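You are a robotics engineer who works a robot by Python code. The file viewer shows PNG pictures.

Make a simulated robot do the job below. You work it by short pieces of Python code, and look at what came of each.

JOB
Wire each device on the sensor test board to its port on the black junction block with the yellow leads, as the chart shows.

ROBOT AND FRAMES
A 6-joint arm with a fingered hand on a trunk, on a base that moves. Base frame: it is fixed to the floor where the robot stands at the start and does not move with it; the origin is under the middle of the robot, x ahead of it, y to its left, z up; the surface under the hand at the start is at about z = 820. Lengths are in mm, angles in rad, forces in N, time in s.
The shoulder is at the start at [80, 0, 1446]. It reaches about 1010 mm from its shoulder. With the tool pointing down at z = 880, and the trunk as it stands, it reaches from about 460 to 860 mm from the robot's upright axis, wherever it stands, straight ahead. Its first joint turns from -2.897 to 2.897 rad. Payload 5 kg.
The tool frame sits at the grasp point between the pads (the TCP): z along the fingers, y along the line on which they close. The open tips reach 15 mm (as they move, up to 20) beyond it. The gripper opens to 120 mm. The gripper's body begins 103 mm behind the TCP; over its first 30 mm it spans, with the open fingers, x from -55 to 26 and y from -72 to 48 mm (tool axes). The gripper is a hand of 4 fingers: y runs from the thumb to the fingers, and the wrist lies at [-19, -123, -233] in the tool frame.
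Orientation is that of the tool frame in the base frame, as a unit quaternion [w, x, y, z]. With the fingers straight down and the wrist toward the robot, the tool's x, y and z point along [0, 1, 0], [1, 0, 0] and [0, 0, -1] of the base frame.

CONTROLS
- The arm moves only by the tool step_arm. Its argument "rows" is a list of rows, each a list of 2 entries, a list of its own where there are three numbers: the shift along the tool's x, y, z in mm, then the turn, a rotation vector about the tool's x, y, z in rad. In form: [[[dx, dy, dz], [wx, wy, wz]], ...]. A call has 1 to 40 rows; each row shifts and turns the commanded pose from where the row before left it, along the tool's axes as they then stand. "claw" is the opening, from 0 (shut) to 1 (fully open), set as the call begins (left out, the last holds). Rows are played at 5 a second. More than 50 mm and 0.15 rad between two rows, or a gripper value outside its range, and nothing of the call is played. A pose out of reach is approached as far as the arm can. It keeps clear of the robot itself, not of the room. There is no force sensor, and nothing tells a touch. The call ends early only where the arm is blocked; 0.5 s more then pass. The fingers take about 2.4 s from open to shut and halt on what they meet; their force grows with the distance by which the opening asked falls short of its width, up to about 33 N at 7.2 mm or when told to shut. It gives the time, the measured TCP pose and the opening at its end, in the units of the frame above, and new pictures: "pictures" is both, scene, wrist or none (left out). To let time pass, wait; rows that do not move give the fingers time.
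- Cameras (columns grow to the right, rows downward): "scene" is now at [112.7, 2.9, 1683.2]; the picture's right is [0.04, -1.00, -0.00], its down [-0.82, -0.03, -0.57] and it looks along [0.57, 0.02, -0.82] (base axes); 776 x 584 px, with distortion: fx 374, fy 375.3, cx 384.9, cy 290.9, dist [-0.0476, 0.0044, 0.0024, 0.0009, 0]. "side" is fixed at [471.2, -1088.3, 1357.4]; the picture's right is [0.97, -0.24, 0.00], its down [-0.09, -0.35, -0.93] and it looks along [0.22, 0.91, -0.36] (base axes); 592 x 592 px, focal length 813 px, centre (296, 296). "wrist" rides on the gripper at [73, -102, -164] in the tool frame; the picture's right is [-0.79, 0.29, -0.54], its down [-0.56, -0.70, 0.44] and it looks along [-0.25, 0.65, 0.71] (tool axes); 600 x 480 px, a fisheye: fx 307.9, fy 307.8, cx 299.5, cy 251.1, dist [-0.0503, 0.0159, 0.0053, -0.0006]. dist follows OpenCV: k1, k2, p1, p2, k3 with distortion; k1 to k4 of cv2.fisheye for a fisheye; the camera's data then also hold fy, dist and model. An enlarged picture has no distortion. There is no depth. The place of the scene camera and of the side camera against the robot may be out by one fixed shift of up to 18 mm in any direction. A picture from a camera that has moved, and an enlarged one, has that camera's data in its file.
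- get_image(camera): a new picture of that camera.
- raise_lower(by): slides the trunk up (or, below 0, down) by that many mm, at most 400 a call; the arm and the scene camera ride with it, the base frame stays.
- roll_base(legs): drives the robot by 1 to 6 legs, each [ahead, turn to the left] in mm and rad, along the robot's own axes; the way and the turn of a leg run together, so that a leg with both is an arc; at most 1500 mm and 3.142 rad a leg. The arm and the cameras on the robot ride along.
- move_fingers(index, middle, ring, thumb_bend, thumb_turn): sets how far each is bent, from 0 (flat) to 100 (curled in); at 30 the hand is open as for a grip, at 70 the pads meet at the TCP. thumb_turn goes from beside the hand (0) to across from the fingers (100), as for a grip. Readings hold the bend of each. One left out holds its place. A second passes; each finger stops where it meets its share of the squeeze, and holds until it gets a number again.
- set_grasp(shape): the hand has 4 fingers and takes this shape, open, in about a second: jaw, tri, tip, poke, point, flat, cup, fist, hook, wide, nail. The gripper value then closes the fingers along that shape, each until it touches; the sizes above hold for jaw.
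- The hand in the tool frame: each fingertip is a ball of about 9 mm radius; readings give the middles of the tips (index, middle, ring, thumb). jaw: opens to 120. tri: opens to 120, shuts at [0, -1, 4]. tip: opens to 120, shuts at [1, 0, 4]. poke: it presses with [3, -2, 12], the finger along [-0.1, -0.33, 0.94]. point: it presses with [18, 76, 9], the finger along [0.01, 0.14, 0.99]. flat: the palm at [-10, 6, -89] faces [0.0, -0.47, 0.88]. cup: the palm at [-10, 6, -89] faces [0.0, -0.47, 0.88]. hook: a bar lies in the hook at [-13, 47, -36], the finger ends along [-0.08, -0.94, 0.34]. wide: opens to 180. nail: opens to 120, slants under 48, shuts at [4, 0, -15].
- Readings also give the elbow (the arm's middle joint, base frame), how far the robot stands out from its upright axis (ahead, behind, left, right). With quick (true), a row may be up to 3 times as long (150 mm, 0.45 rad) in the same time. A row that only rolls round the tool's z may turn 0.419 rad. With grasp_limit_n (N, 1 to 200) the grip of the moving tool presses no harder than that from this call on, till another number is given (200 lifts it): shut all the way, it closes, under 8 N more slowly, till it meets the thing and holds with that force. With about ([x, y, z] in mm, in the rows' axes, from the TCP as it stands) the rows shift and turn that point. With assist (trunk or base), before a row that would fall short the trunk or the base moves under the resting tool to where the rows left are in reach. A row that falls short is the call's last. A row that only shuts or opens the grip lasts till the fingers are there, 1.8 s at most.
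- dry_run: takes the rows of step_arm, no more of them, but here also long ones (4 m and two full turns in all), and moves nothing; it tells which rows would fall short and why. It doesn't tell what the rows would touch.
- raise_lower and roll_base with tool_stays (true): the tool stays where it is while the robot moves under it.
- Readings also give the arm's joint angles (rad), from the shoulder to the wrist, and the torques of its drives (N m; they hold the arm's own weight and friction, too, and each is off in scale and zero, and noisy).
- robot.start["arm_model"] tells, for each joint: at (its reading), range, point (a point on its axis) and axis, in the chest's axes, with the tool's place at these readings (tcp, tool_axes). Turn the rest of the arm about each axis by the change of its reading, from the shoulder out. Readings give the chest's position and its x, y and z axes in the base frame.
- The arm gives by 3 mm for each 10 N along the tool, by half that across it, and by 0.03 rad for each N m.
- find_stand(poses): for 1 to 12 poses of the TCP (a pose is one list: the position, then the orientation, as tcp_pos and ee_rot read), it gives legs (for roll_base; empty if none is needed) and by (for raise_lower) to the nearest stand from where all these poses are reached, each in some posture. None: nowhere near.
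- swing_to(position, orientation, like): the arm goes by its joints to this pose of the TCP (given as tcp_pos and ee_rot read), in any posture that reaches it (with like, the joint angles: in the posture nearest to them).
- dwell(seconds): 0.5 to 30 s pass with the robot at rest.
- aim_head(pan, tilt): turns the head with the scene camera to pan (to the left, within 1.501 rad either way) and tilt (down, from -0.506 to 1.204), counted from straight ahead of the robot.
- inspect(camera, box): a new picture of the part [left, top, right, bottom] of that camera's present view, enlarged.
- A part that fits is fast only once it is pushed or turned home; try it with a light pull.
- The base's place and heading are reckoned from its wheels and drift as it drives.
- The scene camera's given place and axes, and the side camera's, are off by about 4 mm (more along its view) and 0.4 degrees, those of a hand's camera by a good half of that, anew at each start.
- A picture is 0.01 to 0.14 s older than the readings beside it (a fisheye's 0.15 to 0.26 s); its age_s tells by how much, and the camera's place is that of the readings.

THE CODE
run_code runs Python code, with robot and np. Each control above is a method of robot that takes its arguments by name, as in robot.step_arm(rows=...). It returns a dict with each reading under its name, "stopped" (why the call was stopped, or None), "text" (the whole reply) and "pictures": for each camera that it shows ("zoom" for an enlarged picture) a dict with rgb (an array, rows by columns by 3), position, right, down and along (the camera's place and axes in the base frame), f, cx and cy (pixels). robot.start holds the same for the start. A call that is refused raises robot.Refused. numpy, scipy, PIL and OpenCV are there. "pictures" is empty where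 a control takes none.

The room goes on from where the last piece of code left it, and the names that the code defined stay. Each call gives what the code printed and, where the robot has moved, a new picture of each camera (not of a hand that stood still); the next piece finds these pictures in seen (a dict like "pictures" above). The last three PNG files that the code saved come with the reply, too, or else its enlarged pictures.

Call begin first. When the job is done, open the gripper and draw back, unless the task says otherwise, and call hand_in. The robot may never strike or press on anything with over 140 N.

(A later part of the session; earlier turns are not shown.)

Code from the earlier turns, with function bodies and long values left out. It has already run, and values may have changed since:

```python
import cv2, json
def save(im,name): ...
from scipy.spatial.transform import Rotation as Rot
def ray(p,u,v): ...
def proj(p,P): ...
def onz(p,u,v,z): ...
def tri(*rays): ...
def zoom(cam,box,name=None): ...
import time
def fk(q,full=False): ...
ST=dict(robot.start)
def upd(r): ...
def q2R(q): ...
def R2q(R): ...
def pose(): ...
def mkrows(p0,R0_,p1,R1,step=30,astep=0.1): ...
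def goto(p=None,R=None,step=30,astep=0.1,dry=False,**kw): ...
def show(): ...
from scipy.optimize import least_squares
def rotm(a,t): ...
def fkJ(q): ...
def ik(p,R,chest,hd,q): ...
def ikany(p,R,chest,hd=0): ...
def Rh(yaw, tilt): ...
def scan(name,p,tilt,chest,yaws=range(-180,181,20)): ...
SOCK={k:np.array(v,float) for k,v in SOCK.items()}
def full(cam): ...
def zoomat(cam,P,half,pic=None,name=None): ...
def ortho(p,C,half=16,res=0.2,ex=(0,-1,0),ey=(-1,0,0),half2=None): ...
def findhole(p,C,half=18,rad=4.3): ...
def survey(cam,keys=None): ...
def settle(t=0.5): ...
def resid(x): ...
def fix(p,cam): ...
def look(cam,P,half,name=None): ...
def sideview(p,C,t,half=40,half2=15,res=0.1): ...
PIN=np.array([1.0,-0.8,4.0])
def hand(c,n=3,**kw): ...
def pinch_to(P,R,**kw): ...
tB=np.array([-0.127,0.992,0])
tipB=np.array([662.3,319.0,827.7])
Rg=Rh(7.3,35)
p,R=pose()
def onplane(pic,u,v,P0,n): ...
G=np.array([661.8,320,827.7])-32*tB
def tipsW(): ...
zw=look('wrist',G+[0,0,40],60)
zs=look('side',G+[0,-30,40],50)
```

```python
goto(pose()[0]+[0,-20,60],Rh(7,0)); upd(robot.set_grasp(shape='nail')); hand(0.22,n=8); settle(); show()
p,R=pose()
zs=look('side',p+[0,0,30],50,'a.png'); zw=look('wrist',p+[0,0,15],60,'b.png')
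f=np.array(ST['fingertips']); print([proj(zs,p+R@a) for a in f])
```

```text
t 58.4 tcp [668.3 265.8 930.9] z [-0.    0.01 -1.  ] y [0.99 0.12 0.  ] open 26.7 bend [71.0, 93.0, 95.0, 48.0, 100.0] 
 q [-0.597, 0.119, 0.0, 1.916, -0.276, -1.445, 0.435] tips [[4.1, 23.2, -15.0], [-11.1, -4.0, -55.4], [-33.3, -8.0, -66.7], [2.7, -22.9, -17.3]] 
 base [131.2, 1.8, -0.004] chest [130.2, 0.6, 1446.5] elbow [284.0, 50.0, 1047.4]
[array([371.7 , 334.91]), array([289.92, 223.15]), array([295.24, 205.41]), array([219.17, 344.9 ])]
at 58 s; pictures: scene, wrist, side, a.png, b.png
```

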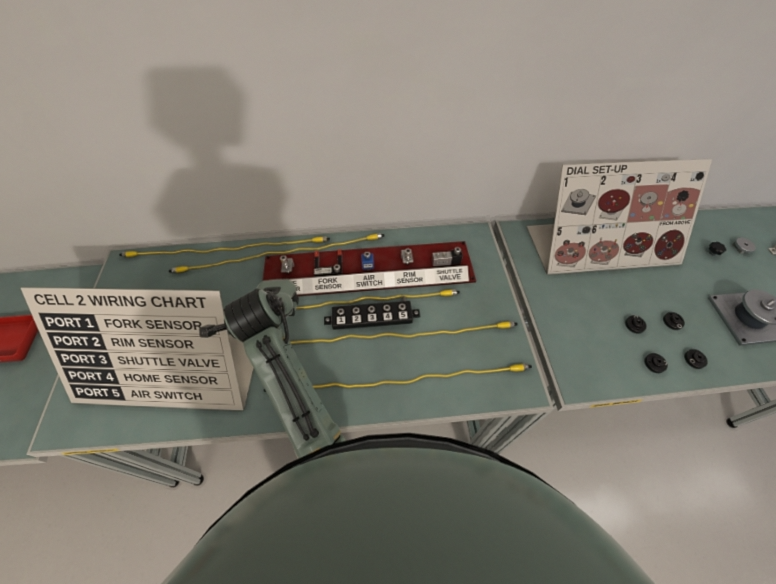

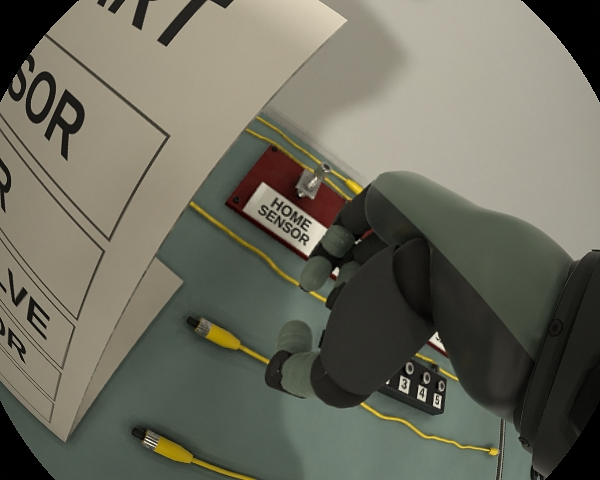

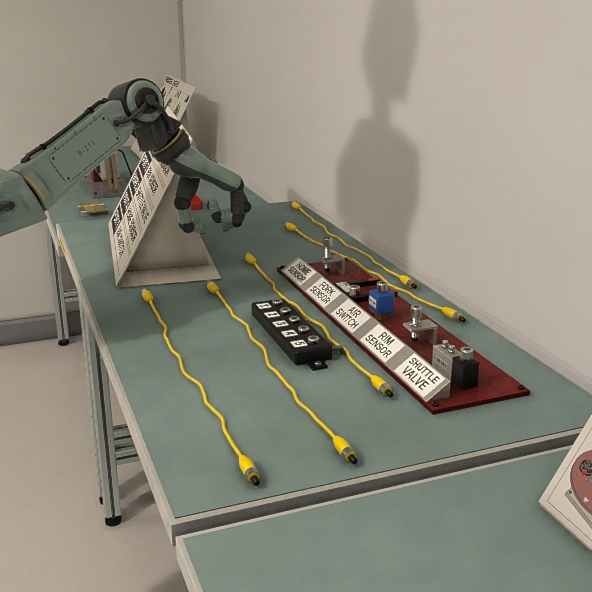

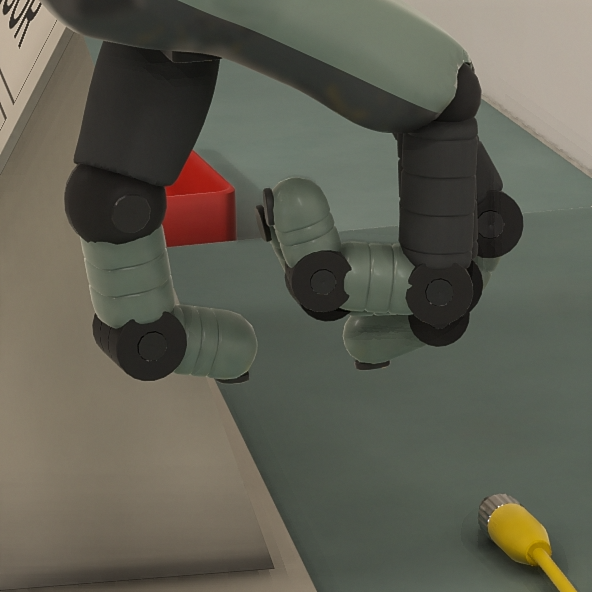

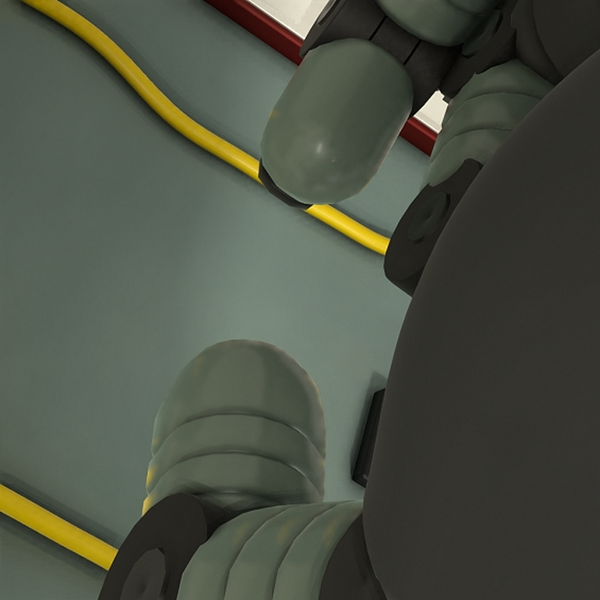

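```python
SC=fix(full('scene'),'scene'); SD=fix(full('side'),'side'); WR=fix(full('wrist'),'wrist')
ctr,e=tri(ray(SC,219,291),ray(WR,347,20)); print('top right',ctr,e, proj(SD,ctr))
cbr,e=tri(ray(SC,244,411),ray(SD,116,287),ray(WR,66,442)); print('bot right',cbr,e)
ctl=onz(SC,21,289,ctr[2]); cbl=onz(SC,70,405,823); print(ctl,cbl)
TH=np.radians(7.1); U=np.array([np.cos(TH),np.sin(TH),0]); V=np.array([-np.sin(TH),np.cos(TH),0]); Z=np.array([0,0,1.])
def uv(P): P=np.asarray(P); return np.stack([P@U,P@V,P[...,2]],-1)
def W(u,v,z): return u*U+v*V+z*Z
for n,a in [('front',(300,428)),('front r',(555,406)),('front l',(28,453)),('back r',(489,222)),('back l',(111,252)),('board fl',(262,298)),('board bl',(265,256)),('board br',(465,242)),('board fr',(476,281))]: print(n,uv(onz(SC,*a,820)))
for k in SOCK: print(k,uv(SOCK[k]))
print(uv(ctr),uv(cbr))
z=zoom('side',[380,230,592,442],'a.png'); z=fix(z,'side'); zwall=z
z2=fix(zoom('scene',[280,200,500,310],'b.png'),'scene')
```

```text
top right [ 648.58  343.01 1085.23] [0.77 0.77] [192.4 139.1]
bot right [496.45 341.   824.63] [1.51 0.85 0.96]
[ 642.86  759.67 1085.23] [490.13 765.4  823.  ]
front [486.35 146.98 820.  ]
front r [ 480.61 -436.57  820.  ]
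front l [477.6  761.39 820.  ]
back r [1067.64 -428.06  820.  ]
back l [1061.57  754.92  820.  ]
board fl [844.24 264.04 820.  ]
board bl [994.54 269.6  820.  ]
board br [ 991.47 -333.87  820.  ]
board fr [ 845.06 -333.87  820.  ]
1 [762.77  46.18 850.94]
2 [762.72   6.26 850.93]
3 [762.73 -33.66 850.94]
4 [762.73 -73.49 850.94]
5 [ 762.66 -113.4   850.94]
home [914.38 191.87 900.69]
fork [906.56  53.35 853.35]
air [914.55 -33.5  889.23]
rim [ 914.47 -146.16  890.11]
shut [ 914.31 -285.69  881.08]
[ 686.    260.21 1085.23] [534.79 277.02 824.63]
at 58 s; pictures: a.png, b.png
```

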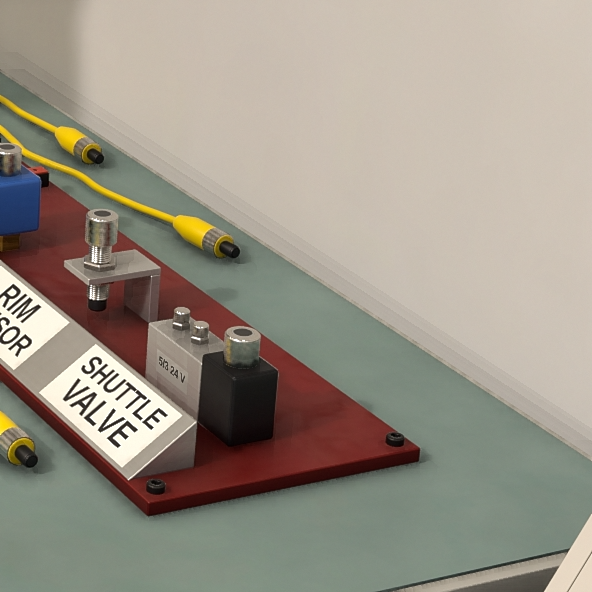

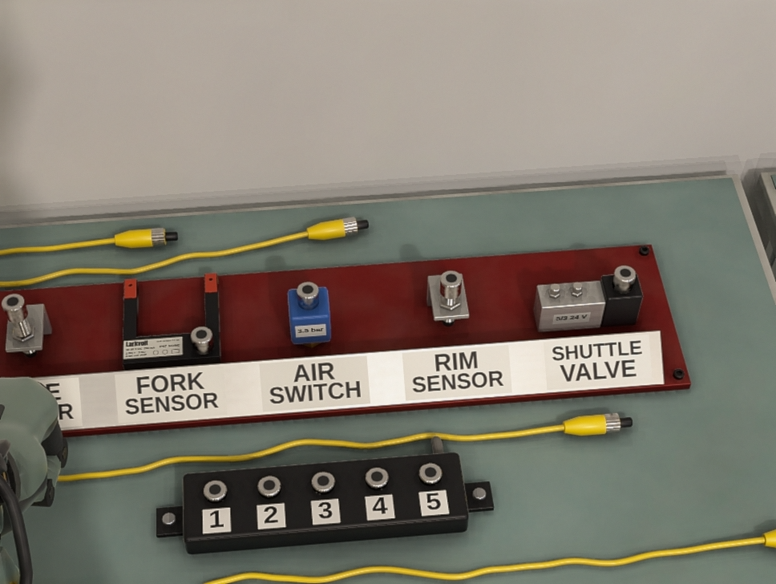

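```python
BOX={'wall':((1078,-2000,0),(1300,2000,2500)),'table':((480,-1500,780),(1080,1500,820)),
 'block':((722,-138,820),(778,72,845)),'board':((842,-336,820),(996,270,826)),'wedge':((860,-320,820),(880,255,848)),
 'home':((900,175,820),(950,209,872)),'forkb':((895,38,820),(970,115,840)),'airb':((898,-50,820),(931,-17,877)),'rimb':((900,-163,820),(950,-129,862)),'shutb':((898,-300,820),(931,-215,868))}
PLUGGED=set()
def dbox(P,lo,hi):
    d=np.maximum(np.array(lo)-P,P-np.array(hi)); return np.linalg.norm(np.maximum(d,0),axis=-1)+np.minimum(d.max(-1),0)
def dchart(P):
    n=np.array([-262,0,152.]);n/=np.linalg.norm(n)
    d=np.stack([(P-np.array([496,341,823]))@n,338-P[:,1],P[:,1]-770,P[:,2]-1088,P[:,0]-(655+(1085-P[:,2])*0.1)],-1)
    return np.linalg.norm(np.maximum(d,0),axis=-1)+np.minimum(d.max(-1),0)
HS={'cam':[(76,-106,-170,22)],'camarm':[(55,-112,-190,10),(35,-118,-205,12)],
 'palm':[(8,35,-95,16),(-15,35,-95,16),(-38,35,-95,16),(5,0,-112,22),(-35,0,-112,24),(0,-40,-130,27),(-33,-40,-130,27),(-17,-68,-160,42),(-18,-95,-195,42),(-19,-123,-233,52),(0,-45,-90,20),(2,-52,-60,15)],
 'knuck':[(-33,34,-33,11),(-33,0,-40,10),(-11,34,-27,11),(-33,35,-65,12),(-33,-8,-66,9),(5,55,-52,10),(5,44,-17,9),(3,-45,-18,10)]}
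def clearance(p,R,q=None,chest=None):
    chest=np.array(ST['chest position'] if chest is None else chest,float)
    q,pts=ik(p,R,chest,ST['robot x, y, heading'][2],ST['joint angles'] if q is None else q)
    if q is None: return None,None
    S_={k:np.array([list(p+R@np.array(s[:3],float))+[s[3]] for s in v]) for k,v in HS.items()}
    el,wr,sh=pts[2],pts[4],pts[1]
    S_['fore']=np.array([list(el+(wr-el)*a)+[55 if a>0 else 65] for a in np.linspace(0,0.85,7)])
    out=[]
    for k,s in S_.items():
        P=s[:,:3];r=s[:,3];Pu=uv(P)
        out.append(((dchart(P)-r).min(),k,'chart'))
        for n,(lo,hi) in BOX.items(): out.append(((dbox(Pu,lo,hi)-r).min(),k,n))
        for n in SOCK:
            c=uv(SOCK[n]); out.append(((dbox(Pu,c-[8,8,30],c+[8,8,50 if n in PLUGGED else 0])-r).min(),k,'s'+n))
    out.sort(); return q,out
def checkpath(way,q=None,chest=None,start=None,verbose=True):
    p0,Rc=pose() if start is None else start; worst={}; q=np.array(ST['joint angles']) if q is None else q
    for p1,R1 in way:
        p1=np.array(p1,float); rv=Rot.from_matrix(Rc.T@R1).as_rotvec(); n=int(max(1,np.linalg.norm(p1-p0)/20,np.linalg.norm(rv)/0.1))
        for a in np.linspace(0,1,n+1)[1:]:
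            q2,o=clearance(p0+(p1-p0)*a,Rc@Rot.from_rotvec(rv*a).as_matrix(),q,chest)
            if q2 is None:
                if verbose: print('IK FAIL toward',p1,a,q)
                return -999
            q=q2
            for d,k,nm in o[:6]: worst[(k,nm)]=min(worst.get((k,nm),1e9),d)
        p0,Rc=p1,R1
    w=sorted(worst.items(),key=lambda t:t[1])[:4]
    if verbose: print('clear',[(a,b,round(d)) for (a,b),d in w],'q',q)
    return w[0][1]
def path(way,mn=5,**kw):
    c=checkpath(way)
    if c<mn: raise RuntimeError('clearance %.1f'%c)
    for p,R in way:
        r=goto(p,R,**kw)
        if r.get('stopped'): raise RuntimeError(r['stopped'])
PIN=np.array([3.5,0,-16.0])
def PP(P,R): return (np.array(P,float)-R@PIN,R)
Rg=Rh(7.3,20)
path([PP(G+[0,0,60],Rg),PP(G+[0,0,15],Rg)]); settle(); show(); print(tipsW())
zw=look('wrist',G,60); zs=look('side',G+[0,-10,10],50); save(np.hstack([zw['rgb'][:592],zs['rgb']]),'a.png')
```

```text
clear [('knuck', 'table', 14), ('cam', 'chart', 41), ('knuck', 'chart', 44), ('palm', 'table', 49)] q [-0.48  0.02  0.    1.66  0.06 -0.96  0.45]
t 61.0 tcp [664.1 289.7 826.6] z [-0.05  0.34 -0.94] y [ 0.99  0.13 -0.  ] open 26.7 bend [71.0, 93.0, 95.0, 48.0, 100.0] 
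 q [-0.473, 0.014, 0.0, 1.67, 0.07, -0.965, 0.443] tips [[4.1, 23.2, -15.0], [-11.1, -4.0, -55.4], [-33.3, -8.0, -66.7], [2.7, -22.9, -17.3]] 
 base [131.2, 1.8, -0.004] chest [130.2, 0.6, 1446.5] elbow [251.0, 21.7, 1042.3]
(array([687.29, 291.42, 842.07]), array([641.86, 283.31, 843.8 ]))
at 61 s; pictures: scene, wrist, side, a.png
```

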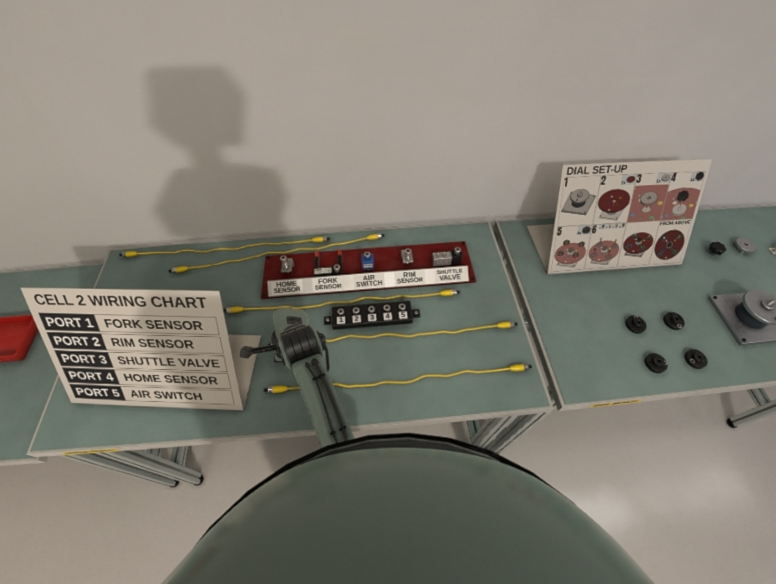

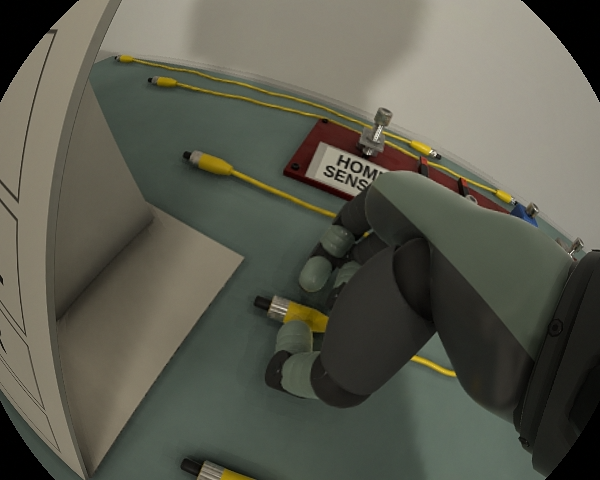

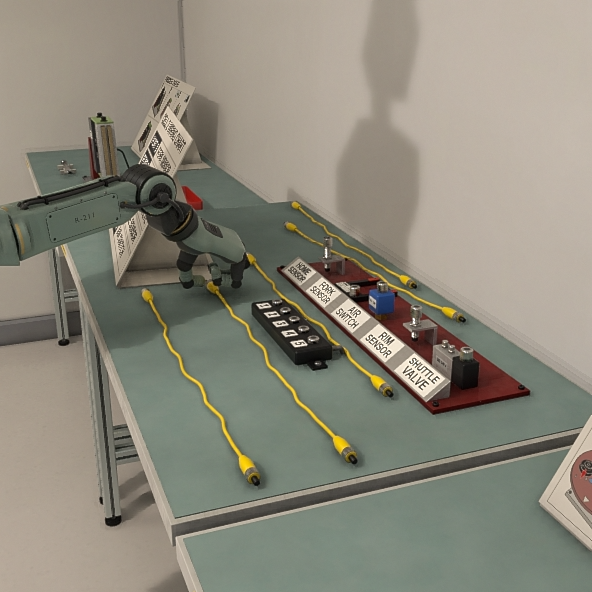

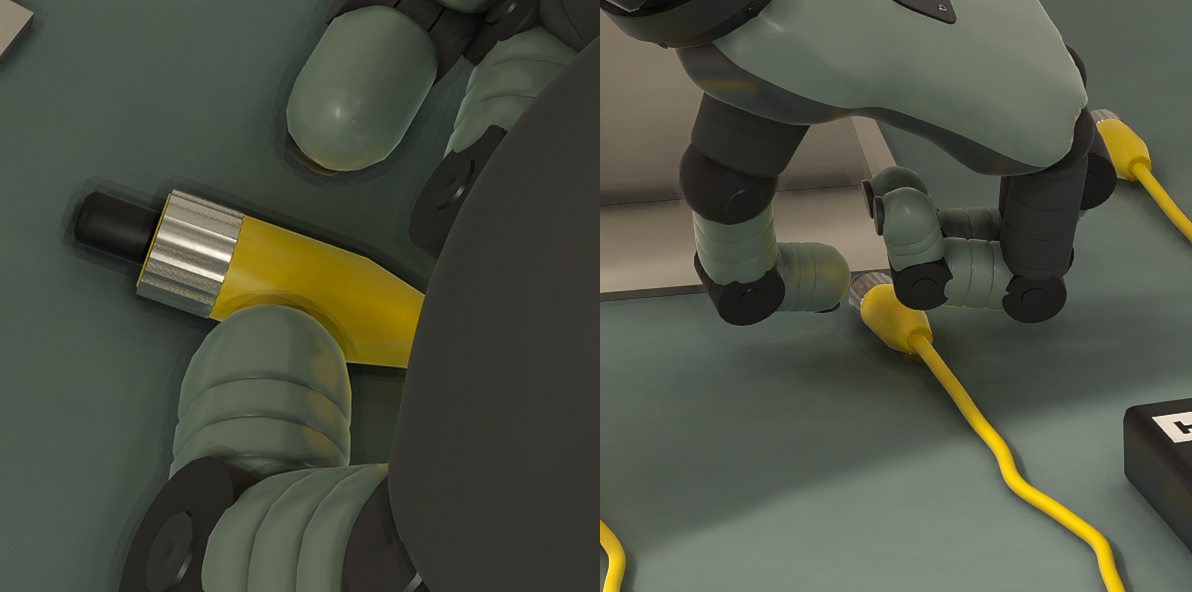

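```python
def unit(v): v=np.array(v,float); return v/np.linalg.norm(v)
def chans(p):
    if '_ch' not in p:
        a=cv2.GaussianBlur(p['rgb'].astype(np.float32),(0,0),1.2); r,g,b=a[...,0],a[...,1],a[...,2]
        yel=np.clip(((np.minimum(r,g*1.15)-b)/(r+g+b+40)*2.2-0.15)/0.55,0,1)
        dark=np.clip((62-a.max(2))/32,0,1)
        p['_ch']=(yel,dark)
    return p['_ch']
def rad(s): return np.interp(s,[21.5,41.5,54],[7.6,7.6,4.5])
def edges(p,tip,t):
    v=unit(tip-25*t-p['position']); n=unit(np.cross(t,v)); m=np.cross(t,n); 
    if m@v>0: m=-m      # m: toward the camera, across the axis
    E=[]   # point, outward 3D step, channel, tangent
    for sg in(1,-1):
        for s in np.arange(23.5,53,1.5): E.append((tip-s*t+sg*n*rad(s),sg*n,0,t))
        s1=10.5 if t@v<0 else 11-8*min(1,(t@v)/np.sqrt(1-(t@v)**2))*0.9-0.7
        for s in np.linspace(1.5,max(s1,2),7): E.append((tip-s*t+sg*n*3.75,sg*n,1,t))
    for a in np.linspace(-1.1,1.1,15):
        rr=np.cos(a)*m+np.sin(a)*n; tg=-np.sin(a)*m+np.cos(a)*n
        E.append((tip-21.5*t+rr*(7.85 if t@v<0 else 7.65),t,0,tg))
        if abs(a)<0.9:
            r2=rr if t@v>0 else -rr
            E.append((tip-0.25*t+r2*3.4,t,1,tg))
    return E
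def edge2d(p,tip,t):
    E=edges(p,tip,t); P=np.array([e[0] for e in E]); a=proj(p,P); o=proj(p,P+np.array([e[1] for e in E]))-a; tg=proj(p,P+np.array([e[3] for e in E]))-a
    nn=np.stack([-tg[:,1],tg[:,0]],1); nn/=np.linalg.norm(nn,axis=1)[:,None]; nn*=np.sign((nn*o).sum(1))[:,None]
    return a,nn,np.array([e[2] for e in E])
def fitplug(pics,tip,t,prior=None,ws=(6,4,2.5,1.5,1,0.8),shift=0.0):
    tip=np.array(tip,float);t=unit(t); e1=unit(np.cross(t,[0.31,0.52,0.8])); e2=np.cross(t,e1); c0=tip-25*t
    def un(x): tt=unit(t+x[3]*e1+x[4]*e2); return c0+x[:3]+25*tt,tt
    x=np.zeros(5+3*(len(pics)-1))
    def off(x,i): return np.zeros(3) if i==0 or shift==0 else x[2+3*i:5+3*i]
    for w in ws:
        M=[]
        for i,p in enumerate(pics):
            tp,tt=un(x); sc=p['f']/np.linalg.norm(tp-p['position']); a,nn,ch=edge2d(p,tp+off(x,i),tt)
            d=np.arange(-w*sc,w*sc+1e-6,0.5); X=(a[:,None,:]+d[None,:,None]*nn[:,None,:]).astype(np.float32)
            h=max(1.5,0.35*sc); g=[]
            for c in chans(p):
                A=X-(h*nn[:,None,:]).astype(np.float32);B=X+(h*nn[:,None,:]).astype(np.float32)
                g.append(cv2.remap(c,A[...,0],A[...,1],1,borderMode=cv2.BORDER_REPLICATE)-cv2.remap(c,B[...,0],B[...,1],1,borderMode=cv2.BORDER_REPLICATE))
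            g=np.where(ch[:,None]==0,g[0],g[1]); mx=g.max(1); k=g.argmax(1)
            wt=np.clip(g-0.7*mx[:,None],0,None)*(np.abs(d[None]-d[k][:,None])<2*h); dd=(wt*d).sum(1)/(wt.sum(1)+1e-9)
            ok=(mx>0.3)&(k>0)&(k<len(d)-1); M.append((a+dd[:,None]*nn,nn,ok,sc))
        def res(x):
            tp,tt=un(x); o=[]
            for i,(p,(m,nn,ok,sc)) in enumerate(zip(pics,M)):
                a,_,_=edge2d(p,tp+off(x,i),tt); r=((a-m)*nn).sum(1)[ok]/sc; c=max(0.2,w/5)
                o.append(np.sign(r)*c*np.sqrt(np.log1p((r/c)**2))/0.3)
            o.append(x[:3]/30);o.append(x[3:5]/0.5);o.append(x[5:]/max(shift,1e-3))
            if prior: o.append(np.array(prior(tp,tt),float))
            return np.concatenate(o)
        x=least_squares(res,x,max_nfev=15,x_scale=[1,1,1,.03,.03]+[1]*(len(x)-5)).x
    tp,tt=un(x); ims=[]; info=[]
    for i,(p,(m,nn,ok,sc)) in enumerate(zip(pics,M)):
        a,_,_=edge2d(p,tp+off(x,i),tt); r=((a-m)*nn).sum(1)/sc; inl=ok&(np.abs(r)<0.35); im=p['rgb'].copy()
        for b,g in zip(a,inl): cv2.circle(im,(int(round(b[0])),int(round(b[1]))),2,(0,255,255) if g else (255,0,0),-1)
        ims.append(im); info.append(int(inl.sum()))
    return tp,tt,info,ims
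def mont(ims,name,h=584):
    save(np.hstack([cv2.resize(i,(int(i.shape[1]*h/i.shape[0]),h)) for i in ims]),name)
ontable=lambda tp,tt:[(tp[2]-827.8)/0.1,tt[2]/0.005]
t0=time.time(); tp,tt,info,ims=fitplug([zw],[660,320,827.7],tB,ontable); print(tp,tt,info,time.time()-t0)
tp2,tt2,info,ims2=fitplug([zw,zs],tp,tt); print(tp2,tt2,info)
mont(ims+ims2,'a.png')
```

```text
[658.24 319.38 827.79] [-0.19  0.98  0.  ] [44] 0.23496031761169434
[656.26 319.92 830.69] [-0.28  0.95  0.15] [47, 10]
at 61 s; pictures: a.png
```

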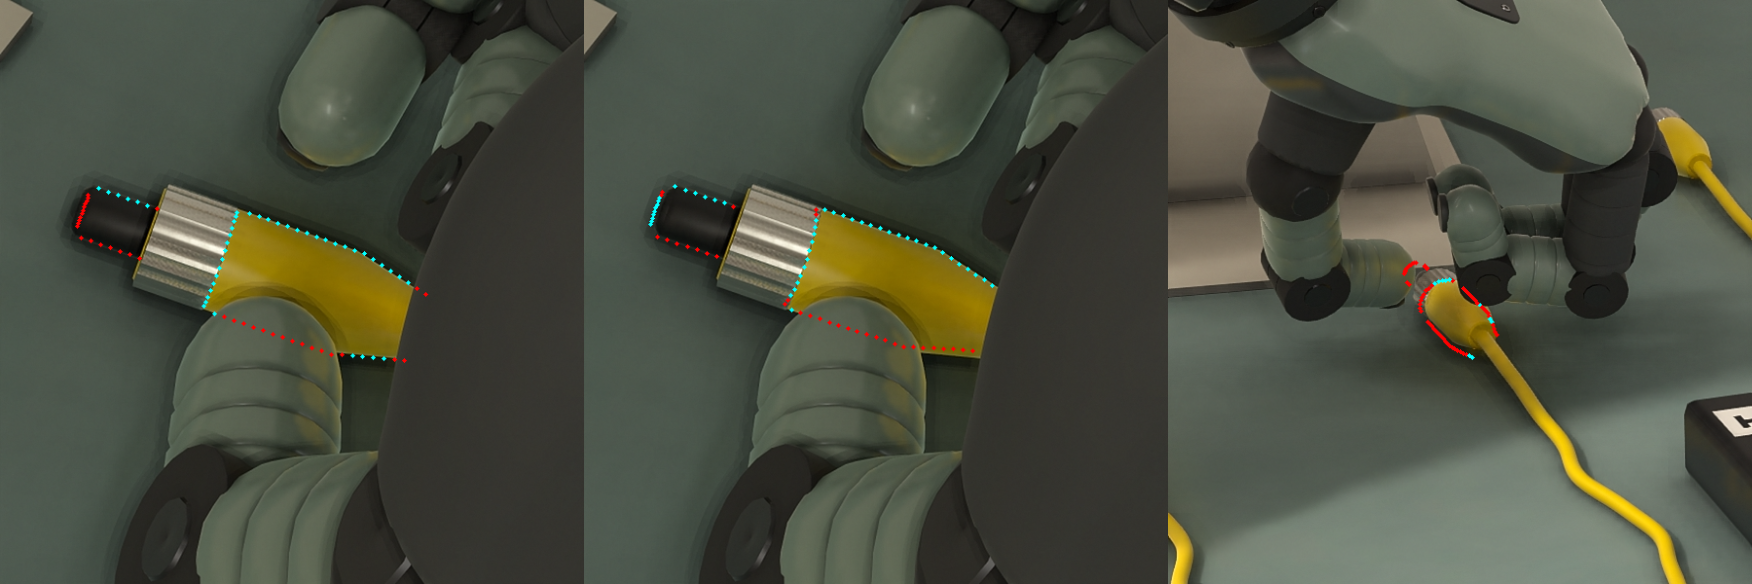

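```python
def chans(p):
    if '_ch' not in p:
        a=cv2.GaussianBlur(p['rgb'].astype(np.float32),(0,0),1.2); r,g,b=a[...,0],a[...,1],a[...,2]
        yel=np.clip(((np.minimum(r,g*1.15)-b)/(r+g+b+40)*2.2-0.15)/0.55,0,1)
        dark=np.clip((52-g)/24,0,1)
        p['_ch']=(yel,dark)
    return p['_ch']
def yawof(t): return np.degrees(np.arctan2(t[1],t[0]))-90
G=tp-32*tt; Rg=Rh(yawof(tt),20)
pinch_to(G+[0,0,7],Rg,step=5); settle(); print(tipsW())
pinch_to(G+[0,0,2],Rg,step=3); settle(); print(tipsW(),ST['fingertips'])
hand(0.0,n=4,grasp_limit_n=5); print(ST['opening'],tipsW(),ST['fingertips'])
zw=look('wrist',G,60); zs=look('side',G+[0,-10,10],50); mont([zw['rgb'],zs['rgb']],'a.png')
goto(pose()[0]+[0,0,40],Rg,step=8); settle(); show()
zw=look('wrist',G+[0,0,40],60); zs=look('side',G+[0,-10,40],50); mont([zw['rgb'],zs['rgb']],'b.png')
```

```text
(array([687.77, 292.6 , 834.69]), array([642.76, 282.41, 836.38]))
(array([685.56, 294.62, 829.39]), array([641.75, 283.63, 831.57])) [[4.2, 22.2, -14.4], [-11.1, -4.0, -55.4], [-33.3, -8.0, -66.7], [2.7, -22.9, -17.3]]
10.9 (array([675.91, 293.56, 828.7 ]), array([646.91, 285.56, 831.12])) [[4.7, 12.4, -14.5], [-10.7, -4.6, -59.3], [-33.3, -7.5, -67.5], [3.3, -17.6, -17.5]]
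t 67.0 tcp [663.4 291.3 853.5] z [-0.06  0.33 -0.94] y [ 0.98  0.19 -0.  ] open 8.5 bend [74.0, 97.0, 99.0, 48.0, 100.0] 
 q [-0.457, 0.026, 0.0, 1.733, 0.119, -1.049, 0.363] tips [[5.0, 10.9, -14.3], [-11.0, -3.8, -61.7], [-33.2, -7.8, -73.7], [3.3, -17.6, -17.5]] 
 base [131.2, 1.8, -0.004] chest [130.2, 0.6, 1446.5] elbow [253.1, 21.5, 1036.0]
at 67 s; pictures: scene, wrist, side, a.png, b.png
```

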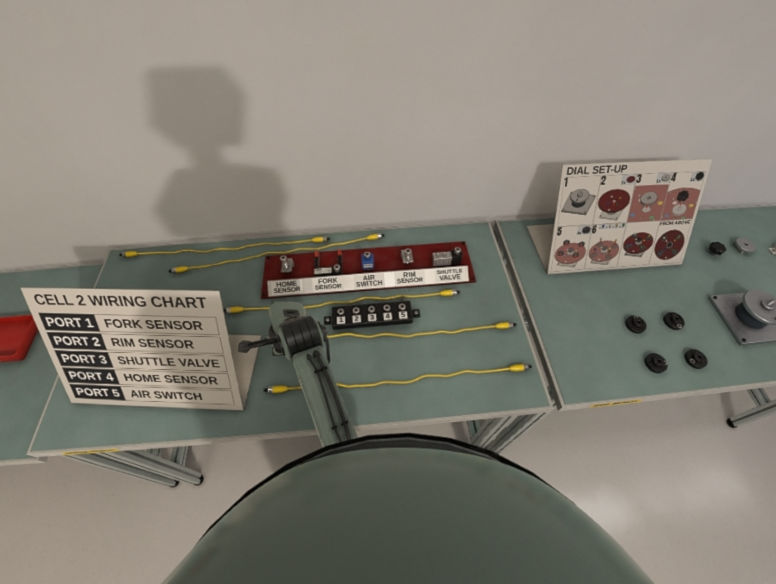

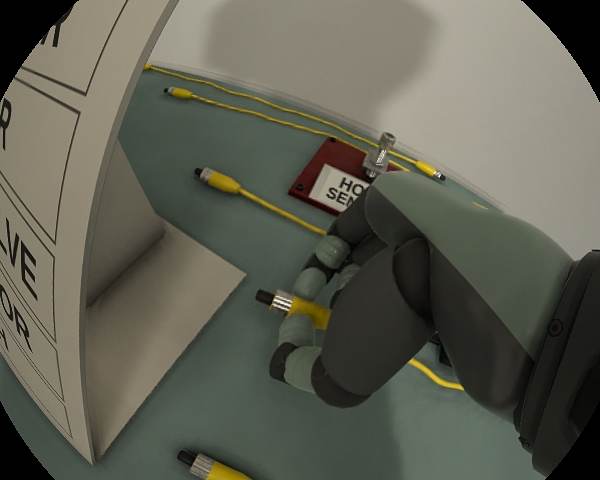

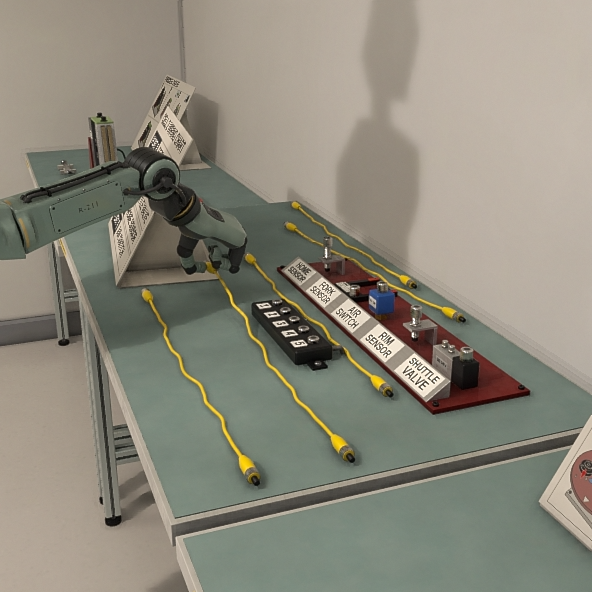

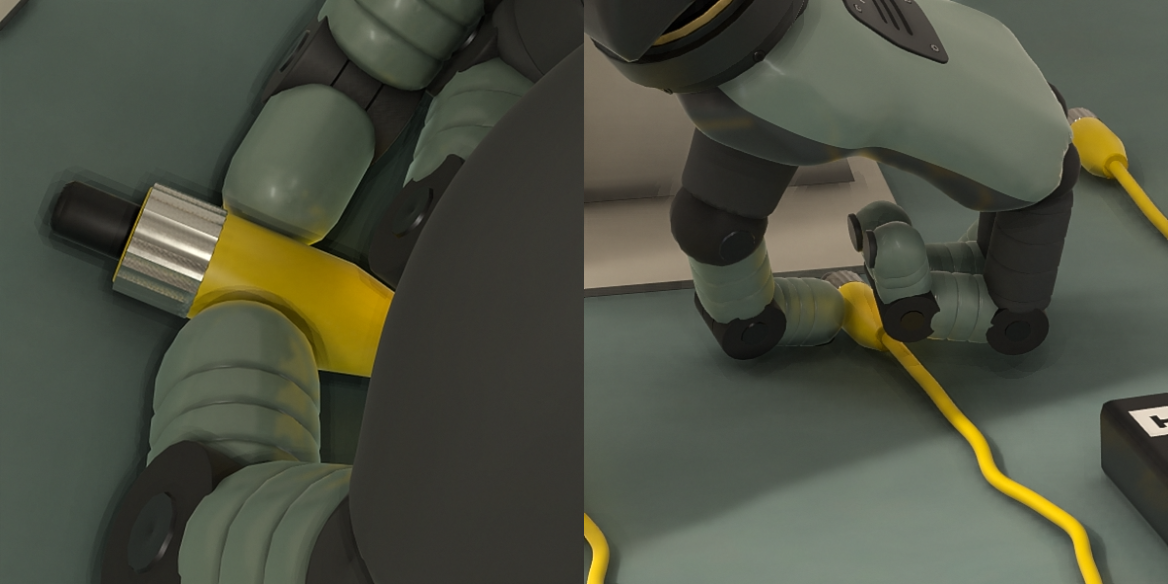

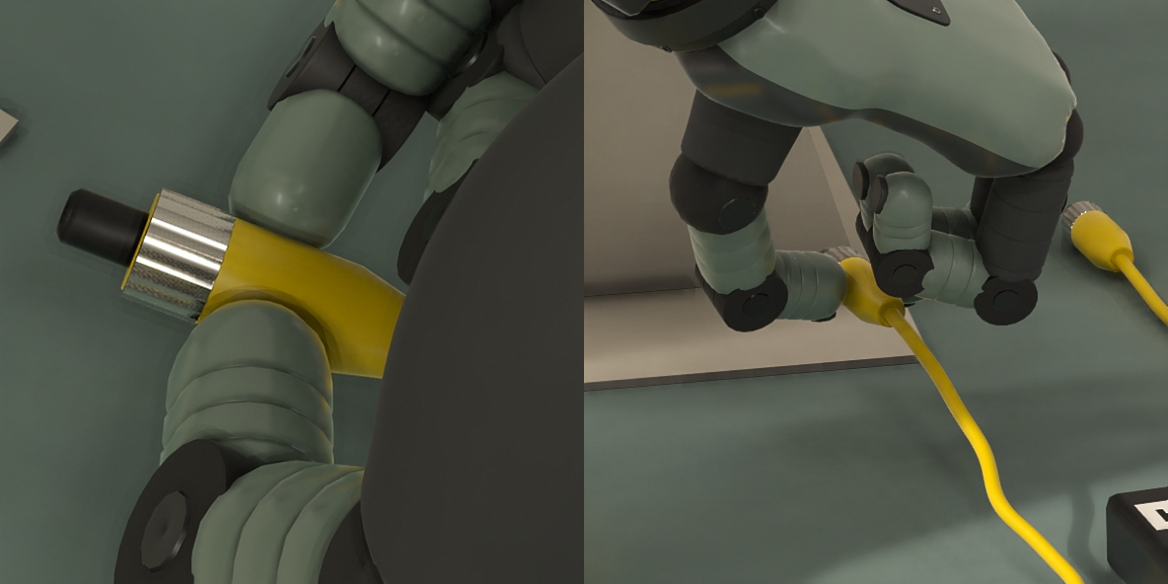

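```python
HT=dict(tip=np.array([3.5,-3,-14.5])+30*np.array([np.cos(.35),0,np.sin(.35)]),t=np.array([np.cos(.35),0,np.sin(.35)]))
def inhand(extra=(),name=None,pr=True):
    p,R=pose(); f=np.array(ST['fingertips']); c=(f[0]+f[3])/2+np.array([0,0.7,1.3]); C=p+R@c
    tip=p+R@HT['tip']; t=R@HT['t']
    pics=[look('wrist',tip-20*t,50)]+[look(cam,tip-25*t,50 if cam=='side' else 40) for cam in extra]
    def prior(tp,tt):
        d=C-tp; return (d-(d@tt)*tt)/1.0
    tp,tt,info,ims=fitplug(pics,tip,t,prior,shift=1.5)
    HT['tip']=R.T@(tp-p); HT['t']=R.T@tt
    if pr: print('inhand tip',HT['tip'],'tilt xz %.1f xy %.1f'%(np.degrees(np.arctan2(HT['t'][2],HT['t'][0])),np.degrees(np.arcsin(HT['t'][1]))),'s %.1f'%((tp-C)@tt),'t',tt,info,'open',ST['opening'])
    if name: mont(ims,name)
    return tp,tt,ims
a=inhand()[2]
hand(0.0,n=2,grasp_limit_n=12); settle(); a+=inhand()[2]; print(ST['fingertips'])
path([PP((665,200,930),Rh(20,20))]); settle(); a+=inhand()[2]
path([PP((680,120,950),Rh(35,-20))]); settle(); a+=inhand()[2]
mont(a,'a.png',450); show()
```

```text
inhand tip [31.96 -5.57 -5.99] tilt xz 15.3 xy -3.8 s 29.2 t [-0.25  0.96  0.08] [56] open 8.5
inhand tip [34.09 -5.19 -5.1 ] tilt xz 16.0 xy -2.5 s 31.6 t [-0.23  0.97  0.07] [57] open 8.1
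[[5.1, 11.2, -15.5], [-10.9, -3.1, -67.1], [-33.0, -5.9, -75.5], [3.0, -18.1, -16.3]]
clear [('knuck', 'table', 53), ('knuck', 'chart', 55), ('knuck', 'block', 68), ('palm', 'chart', 72)] q [-0.18  0.02  0.    1.92  0.39 -1.33 -0.03]
inhand tip [33.87 -5.31 -5.25] tilt xz 15.3 xy -3.1 s 31.2 t [-0.39  0.92  0.08] [52] open 7.4
clear [('knuck', 's1', 83), ('knuck', 'block', 84), ('knuck', 's2', 99), ('knuck', 'table', 103)] q [-0.27 -0.02  0.    2.07 -0.06 -1.33 -0.47]
inhand tip [32.77 -4.2  -6.59] tilt xz 14.5 xy -3.0 s 29.7 t [-0.52  0.64 -0.57] [48] open 7.4
t 72.5 tcp [682.7 113.  937. ] z [ 0.2  -0.28 -0.94] y [0.81 0.58 0.  ] open 7.4 bend [74.0, 100.0, 100.0, 48.0, 100.0] 
 q [-0.267, -0.021, 0.0, 2.079, -0.051, -1.335, -0.476] tips [[5.0, 11.3, -14.0], [-10.3, -2.7, -68.7], [-33.0, -5.2, -76.3], [3.5, -17.0, -17.8]] 
 base [131.2, 1.8, -0.004] chest [130.3, 0.6, 1446.5] elbow [240.9, 7.0, 1038.5]
at 72 s; pictures: scene, wrist, side, a.png
```

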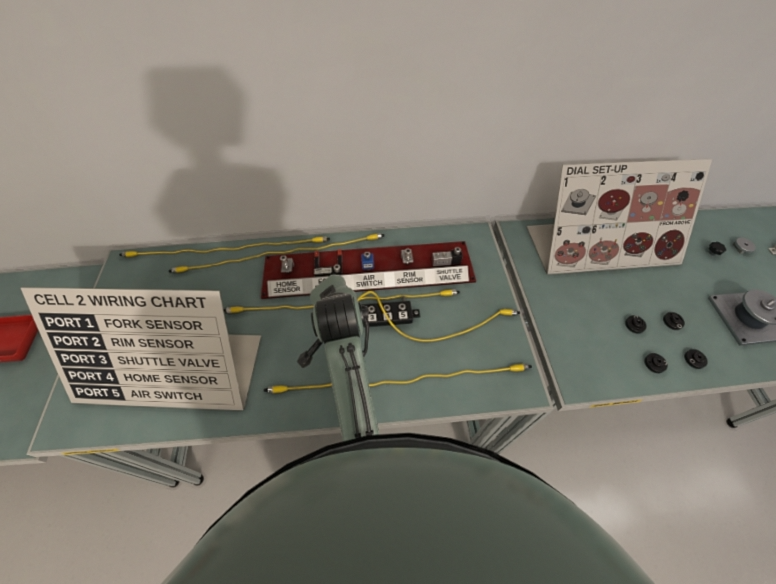

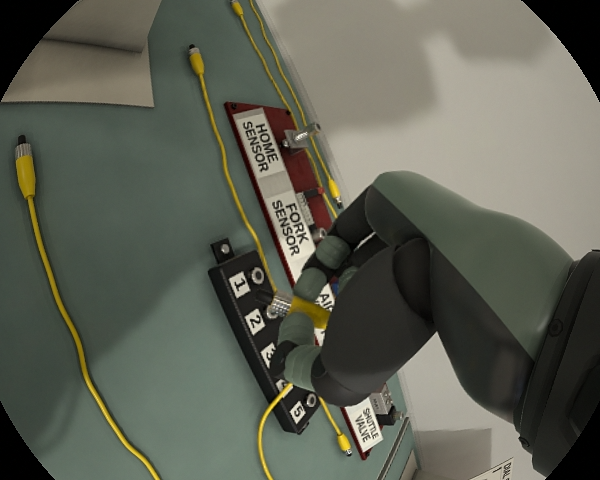

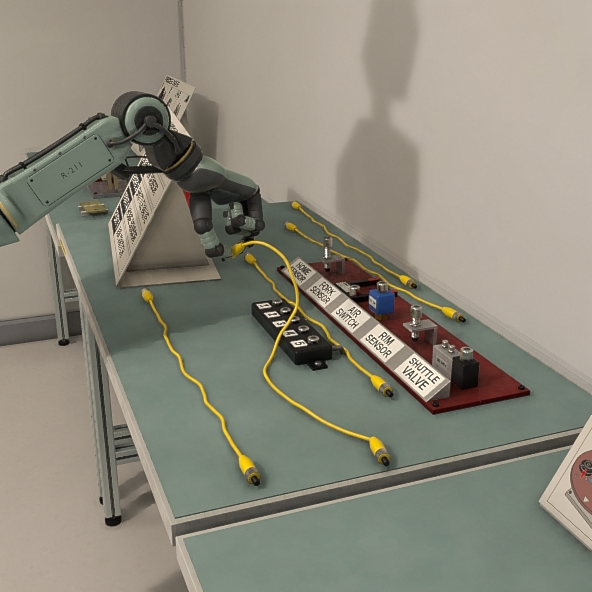

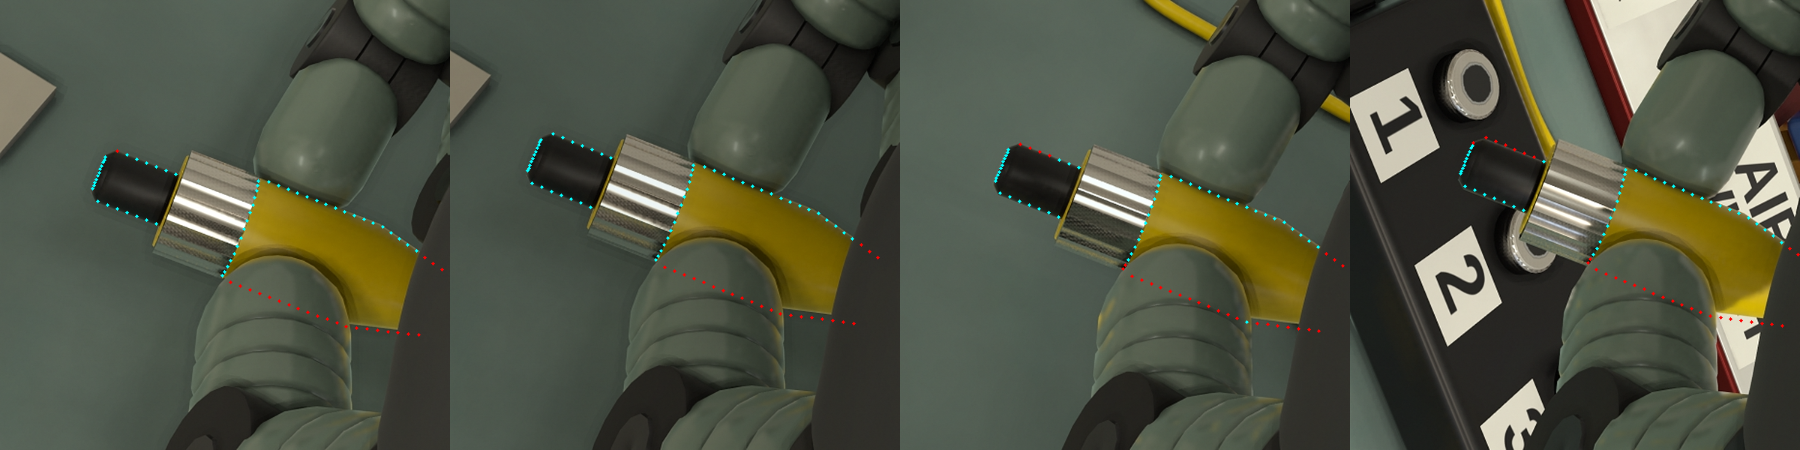

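```python
def Rins(yaw,t=None,lean=0):
    # hand orientation that points the held plug straight down (lean>0: hand stays steeper by that many degrees)
    t=HT['t'] if t is None else t
    R=Rh(yaw,-(90-np.degrees(np.arctan2(t[2],t[0])))+lean); 
    R0_=Rh(yaw,-(90-np.degrees(np.arctan2(t[2],t[0])))); a=R0_@t; ax=np.cross(a,-Z)
    return Rot.from_rotvec(ax).as_matrix()@R
def TP(P,R): return (np.array(P,float)-R@HT['tip'],R)
Ri=Rins(70)
path([PP((740,20,1060),Rh(50,-45)),TP(SOCK['shut']+[-60,40,170],Ri),TP(SOCK['shut']+[0,0,60],Ri)],step=20); settle(); show()
tp,tt,_=inhand(extra=('side',),name='a.png')
```

```text
clear [('knuck', 'sshut', 85), ('cam', 'table', 93), ('knuck', 'shutb', 95), ('palm', 'sshut', 100)] q [ 0.41  0.42  0.    1.11  1.35 -0.74 -2.81]
t 80.0 tcp [ 956.7 -173.9  971.4] z [ 0.91 -0.32 -0.25] y [0.35 0.94 0.05] open 6.7 bend [74.0, 100.0, 100.0, 48.0, 100.0] 
 q [0.41, 0.424, 0.0, 1.114, 1.358, -0.733, -2.812] tips [[5.0, 11.3, -14.0], [-11.1, -3.3, -68.0], [-32.4, -5.2, -76.8], [3.5, -17.0, -17.8]] 
 base [131.2, 1.8, -0.004] chest [130.1, 0.5, 1446.5] elbow [395.0, -81.2, 1092.4]
inhand tip [33.87 -3.71 -6.23] tilt xz 12.8 xy -1.2 s 30.8 t [-0.01  0.04 -1.  ] [49, 44] open 6.7
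at 80 s; pictures: scene, wrist, side, a.png
```

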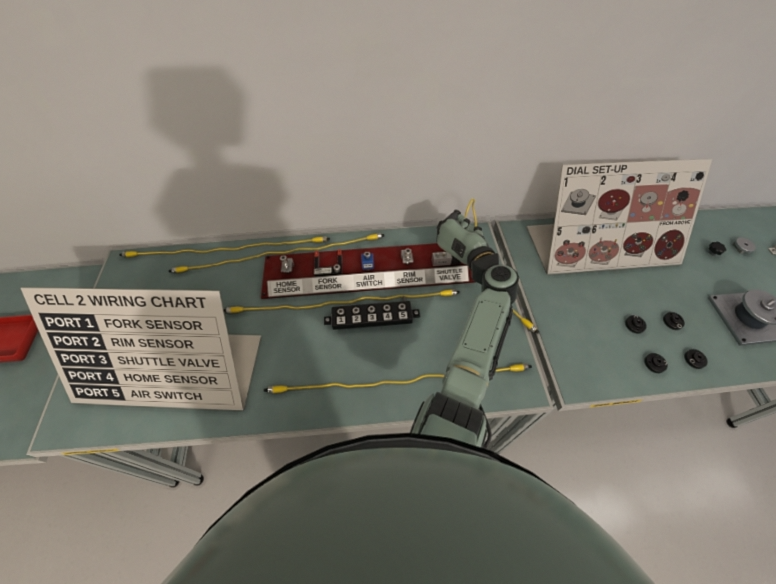

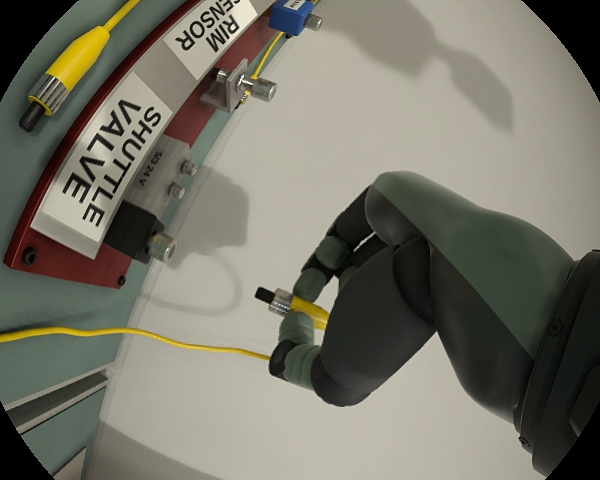

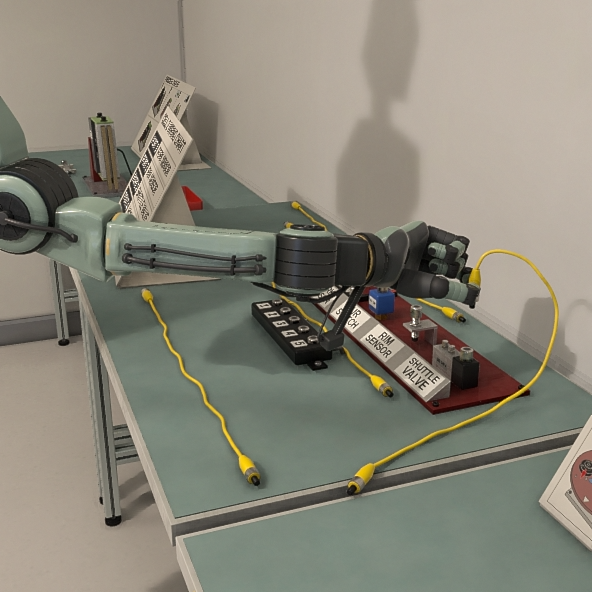

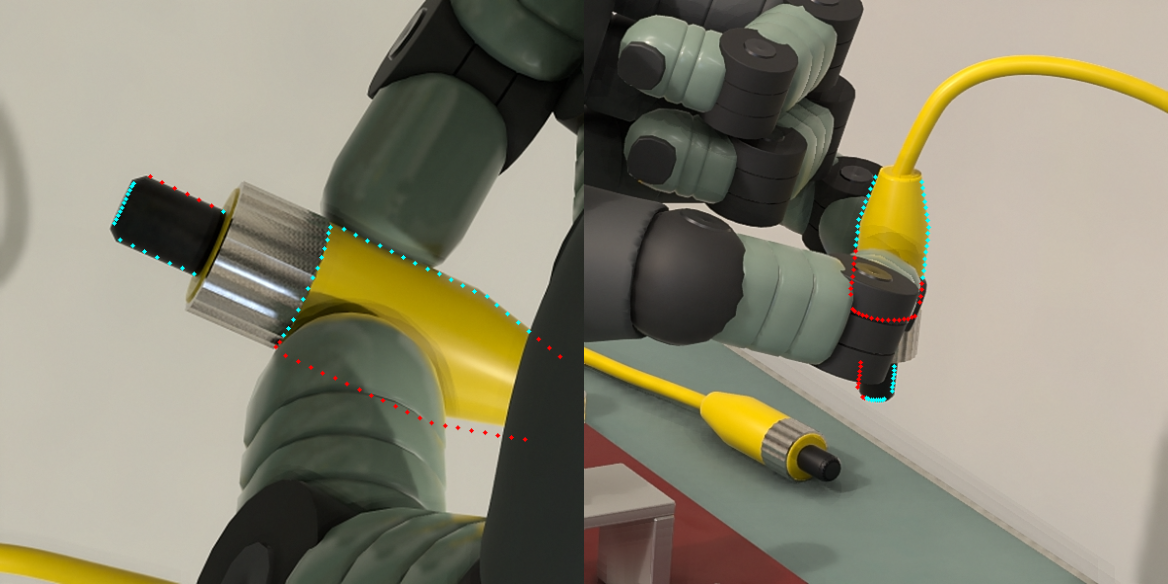

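```python
path([PP(W(850,-180,1080),Rh(65,-70)),PP(W(700,-60,1150),Rh(60,-60))],step=20); settle(); show()
```

```text
clear [('knuck', 'sshut', 97), ('knuck', 'shutb', 108), ('knuck', 'srim', 108), ('cam', 'table', 109)] q [-0.03 -0.01  0.    2.47  0.15 -1.31 -1.34]
t 85.8 tcp [ 712.9   19.8 1143.5] z [ 0.76 -0.43 -0.49] y [ 0.49  0.87 -0.  ] open 6.8 bend [74.0, 100.0, 100.0, 48.0, 100.0] 
 q [-0.033, -0.024, 0.0, 2.482, 0.154, -1.3, -1.347] tips [[5.0, 11.3, -14.0], [-11.1, -3.3, -68.0], [-32.4, -5.2, -76.8], [3.5, -17.0, -17.8]] 
 base [131.2, 1.8, -0.004] chest [130.4, 0.5, 1446.5] elbow [238.6, 0.3, 1037.9]
at 86 s; pictures: scene, wrist, side
```

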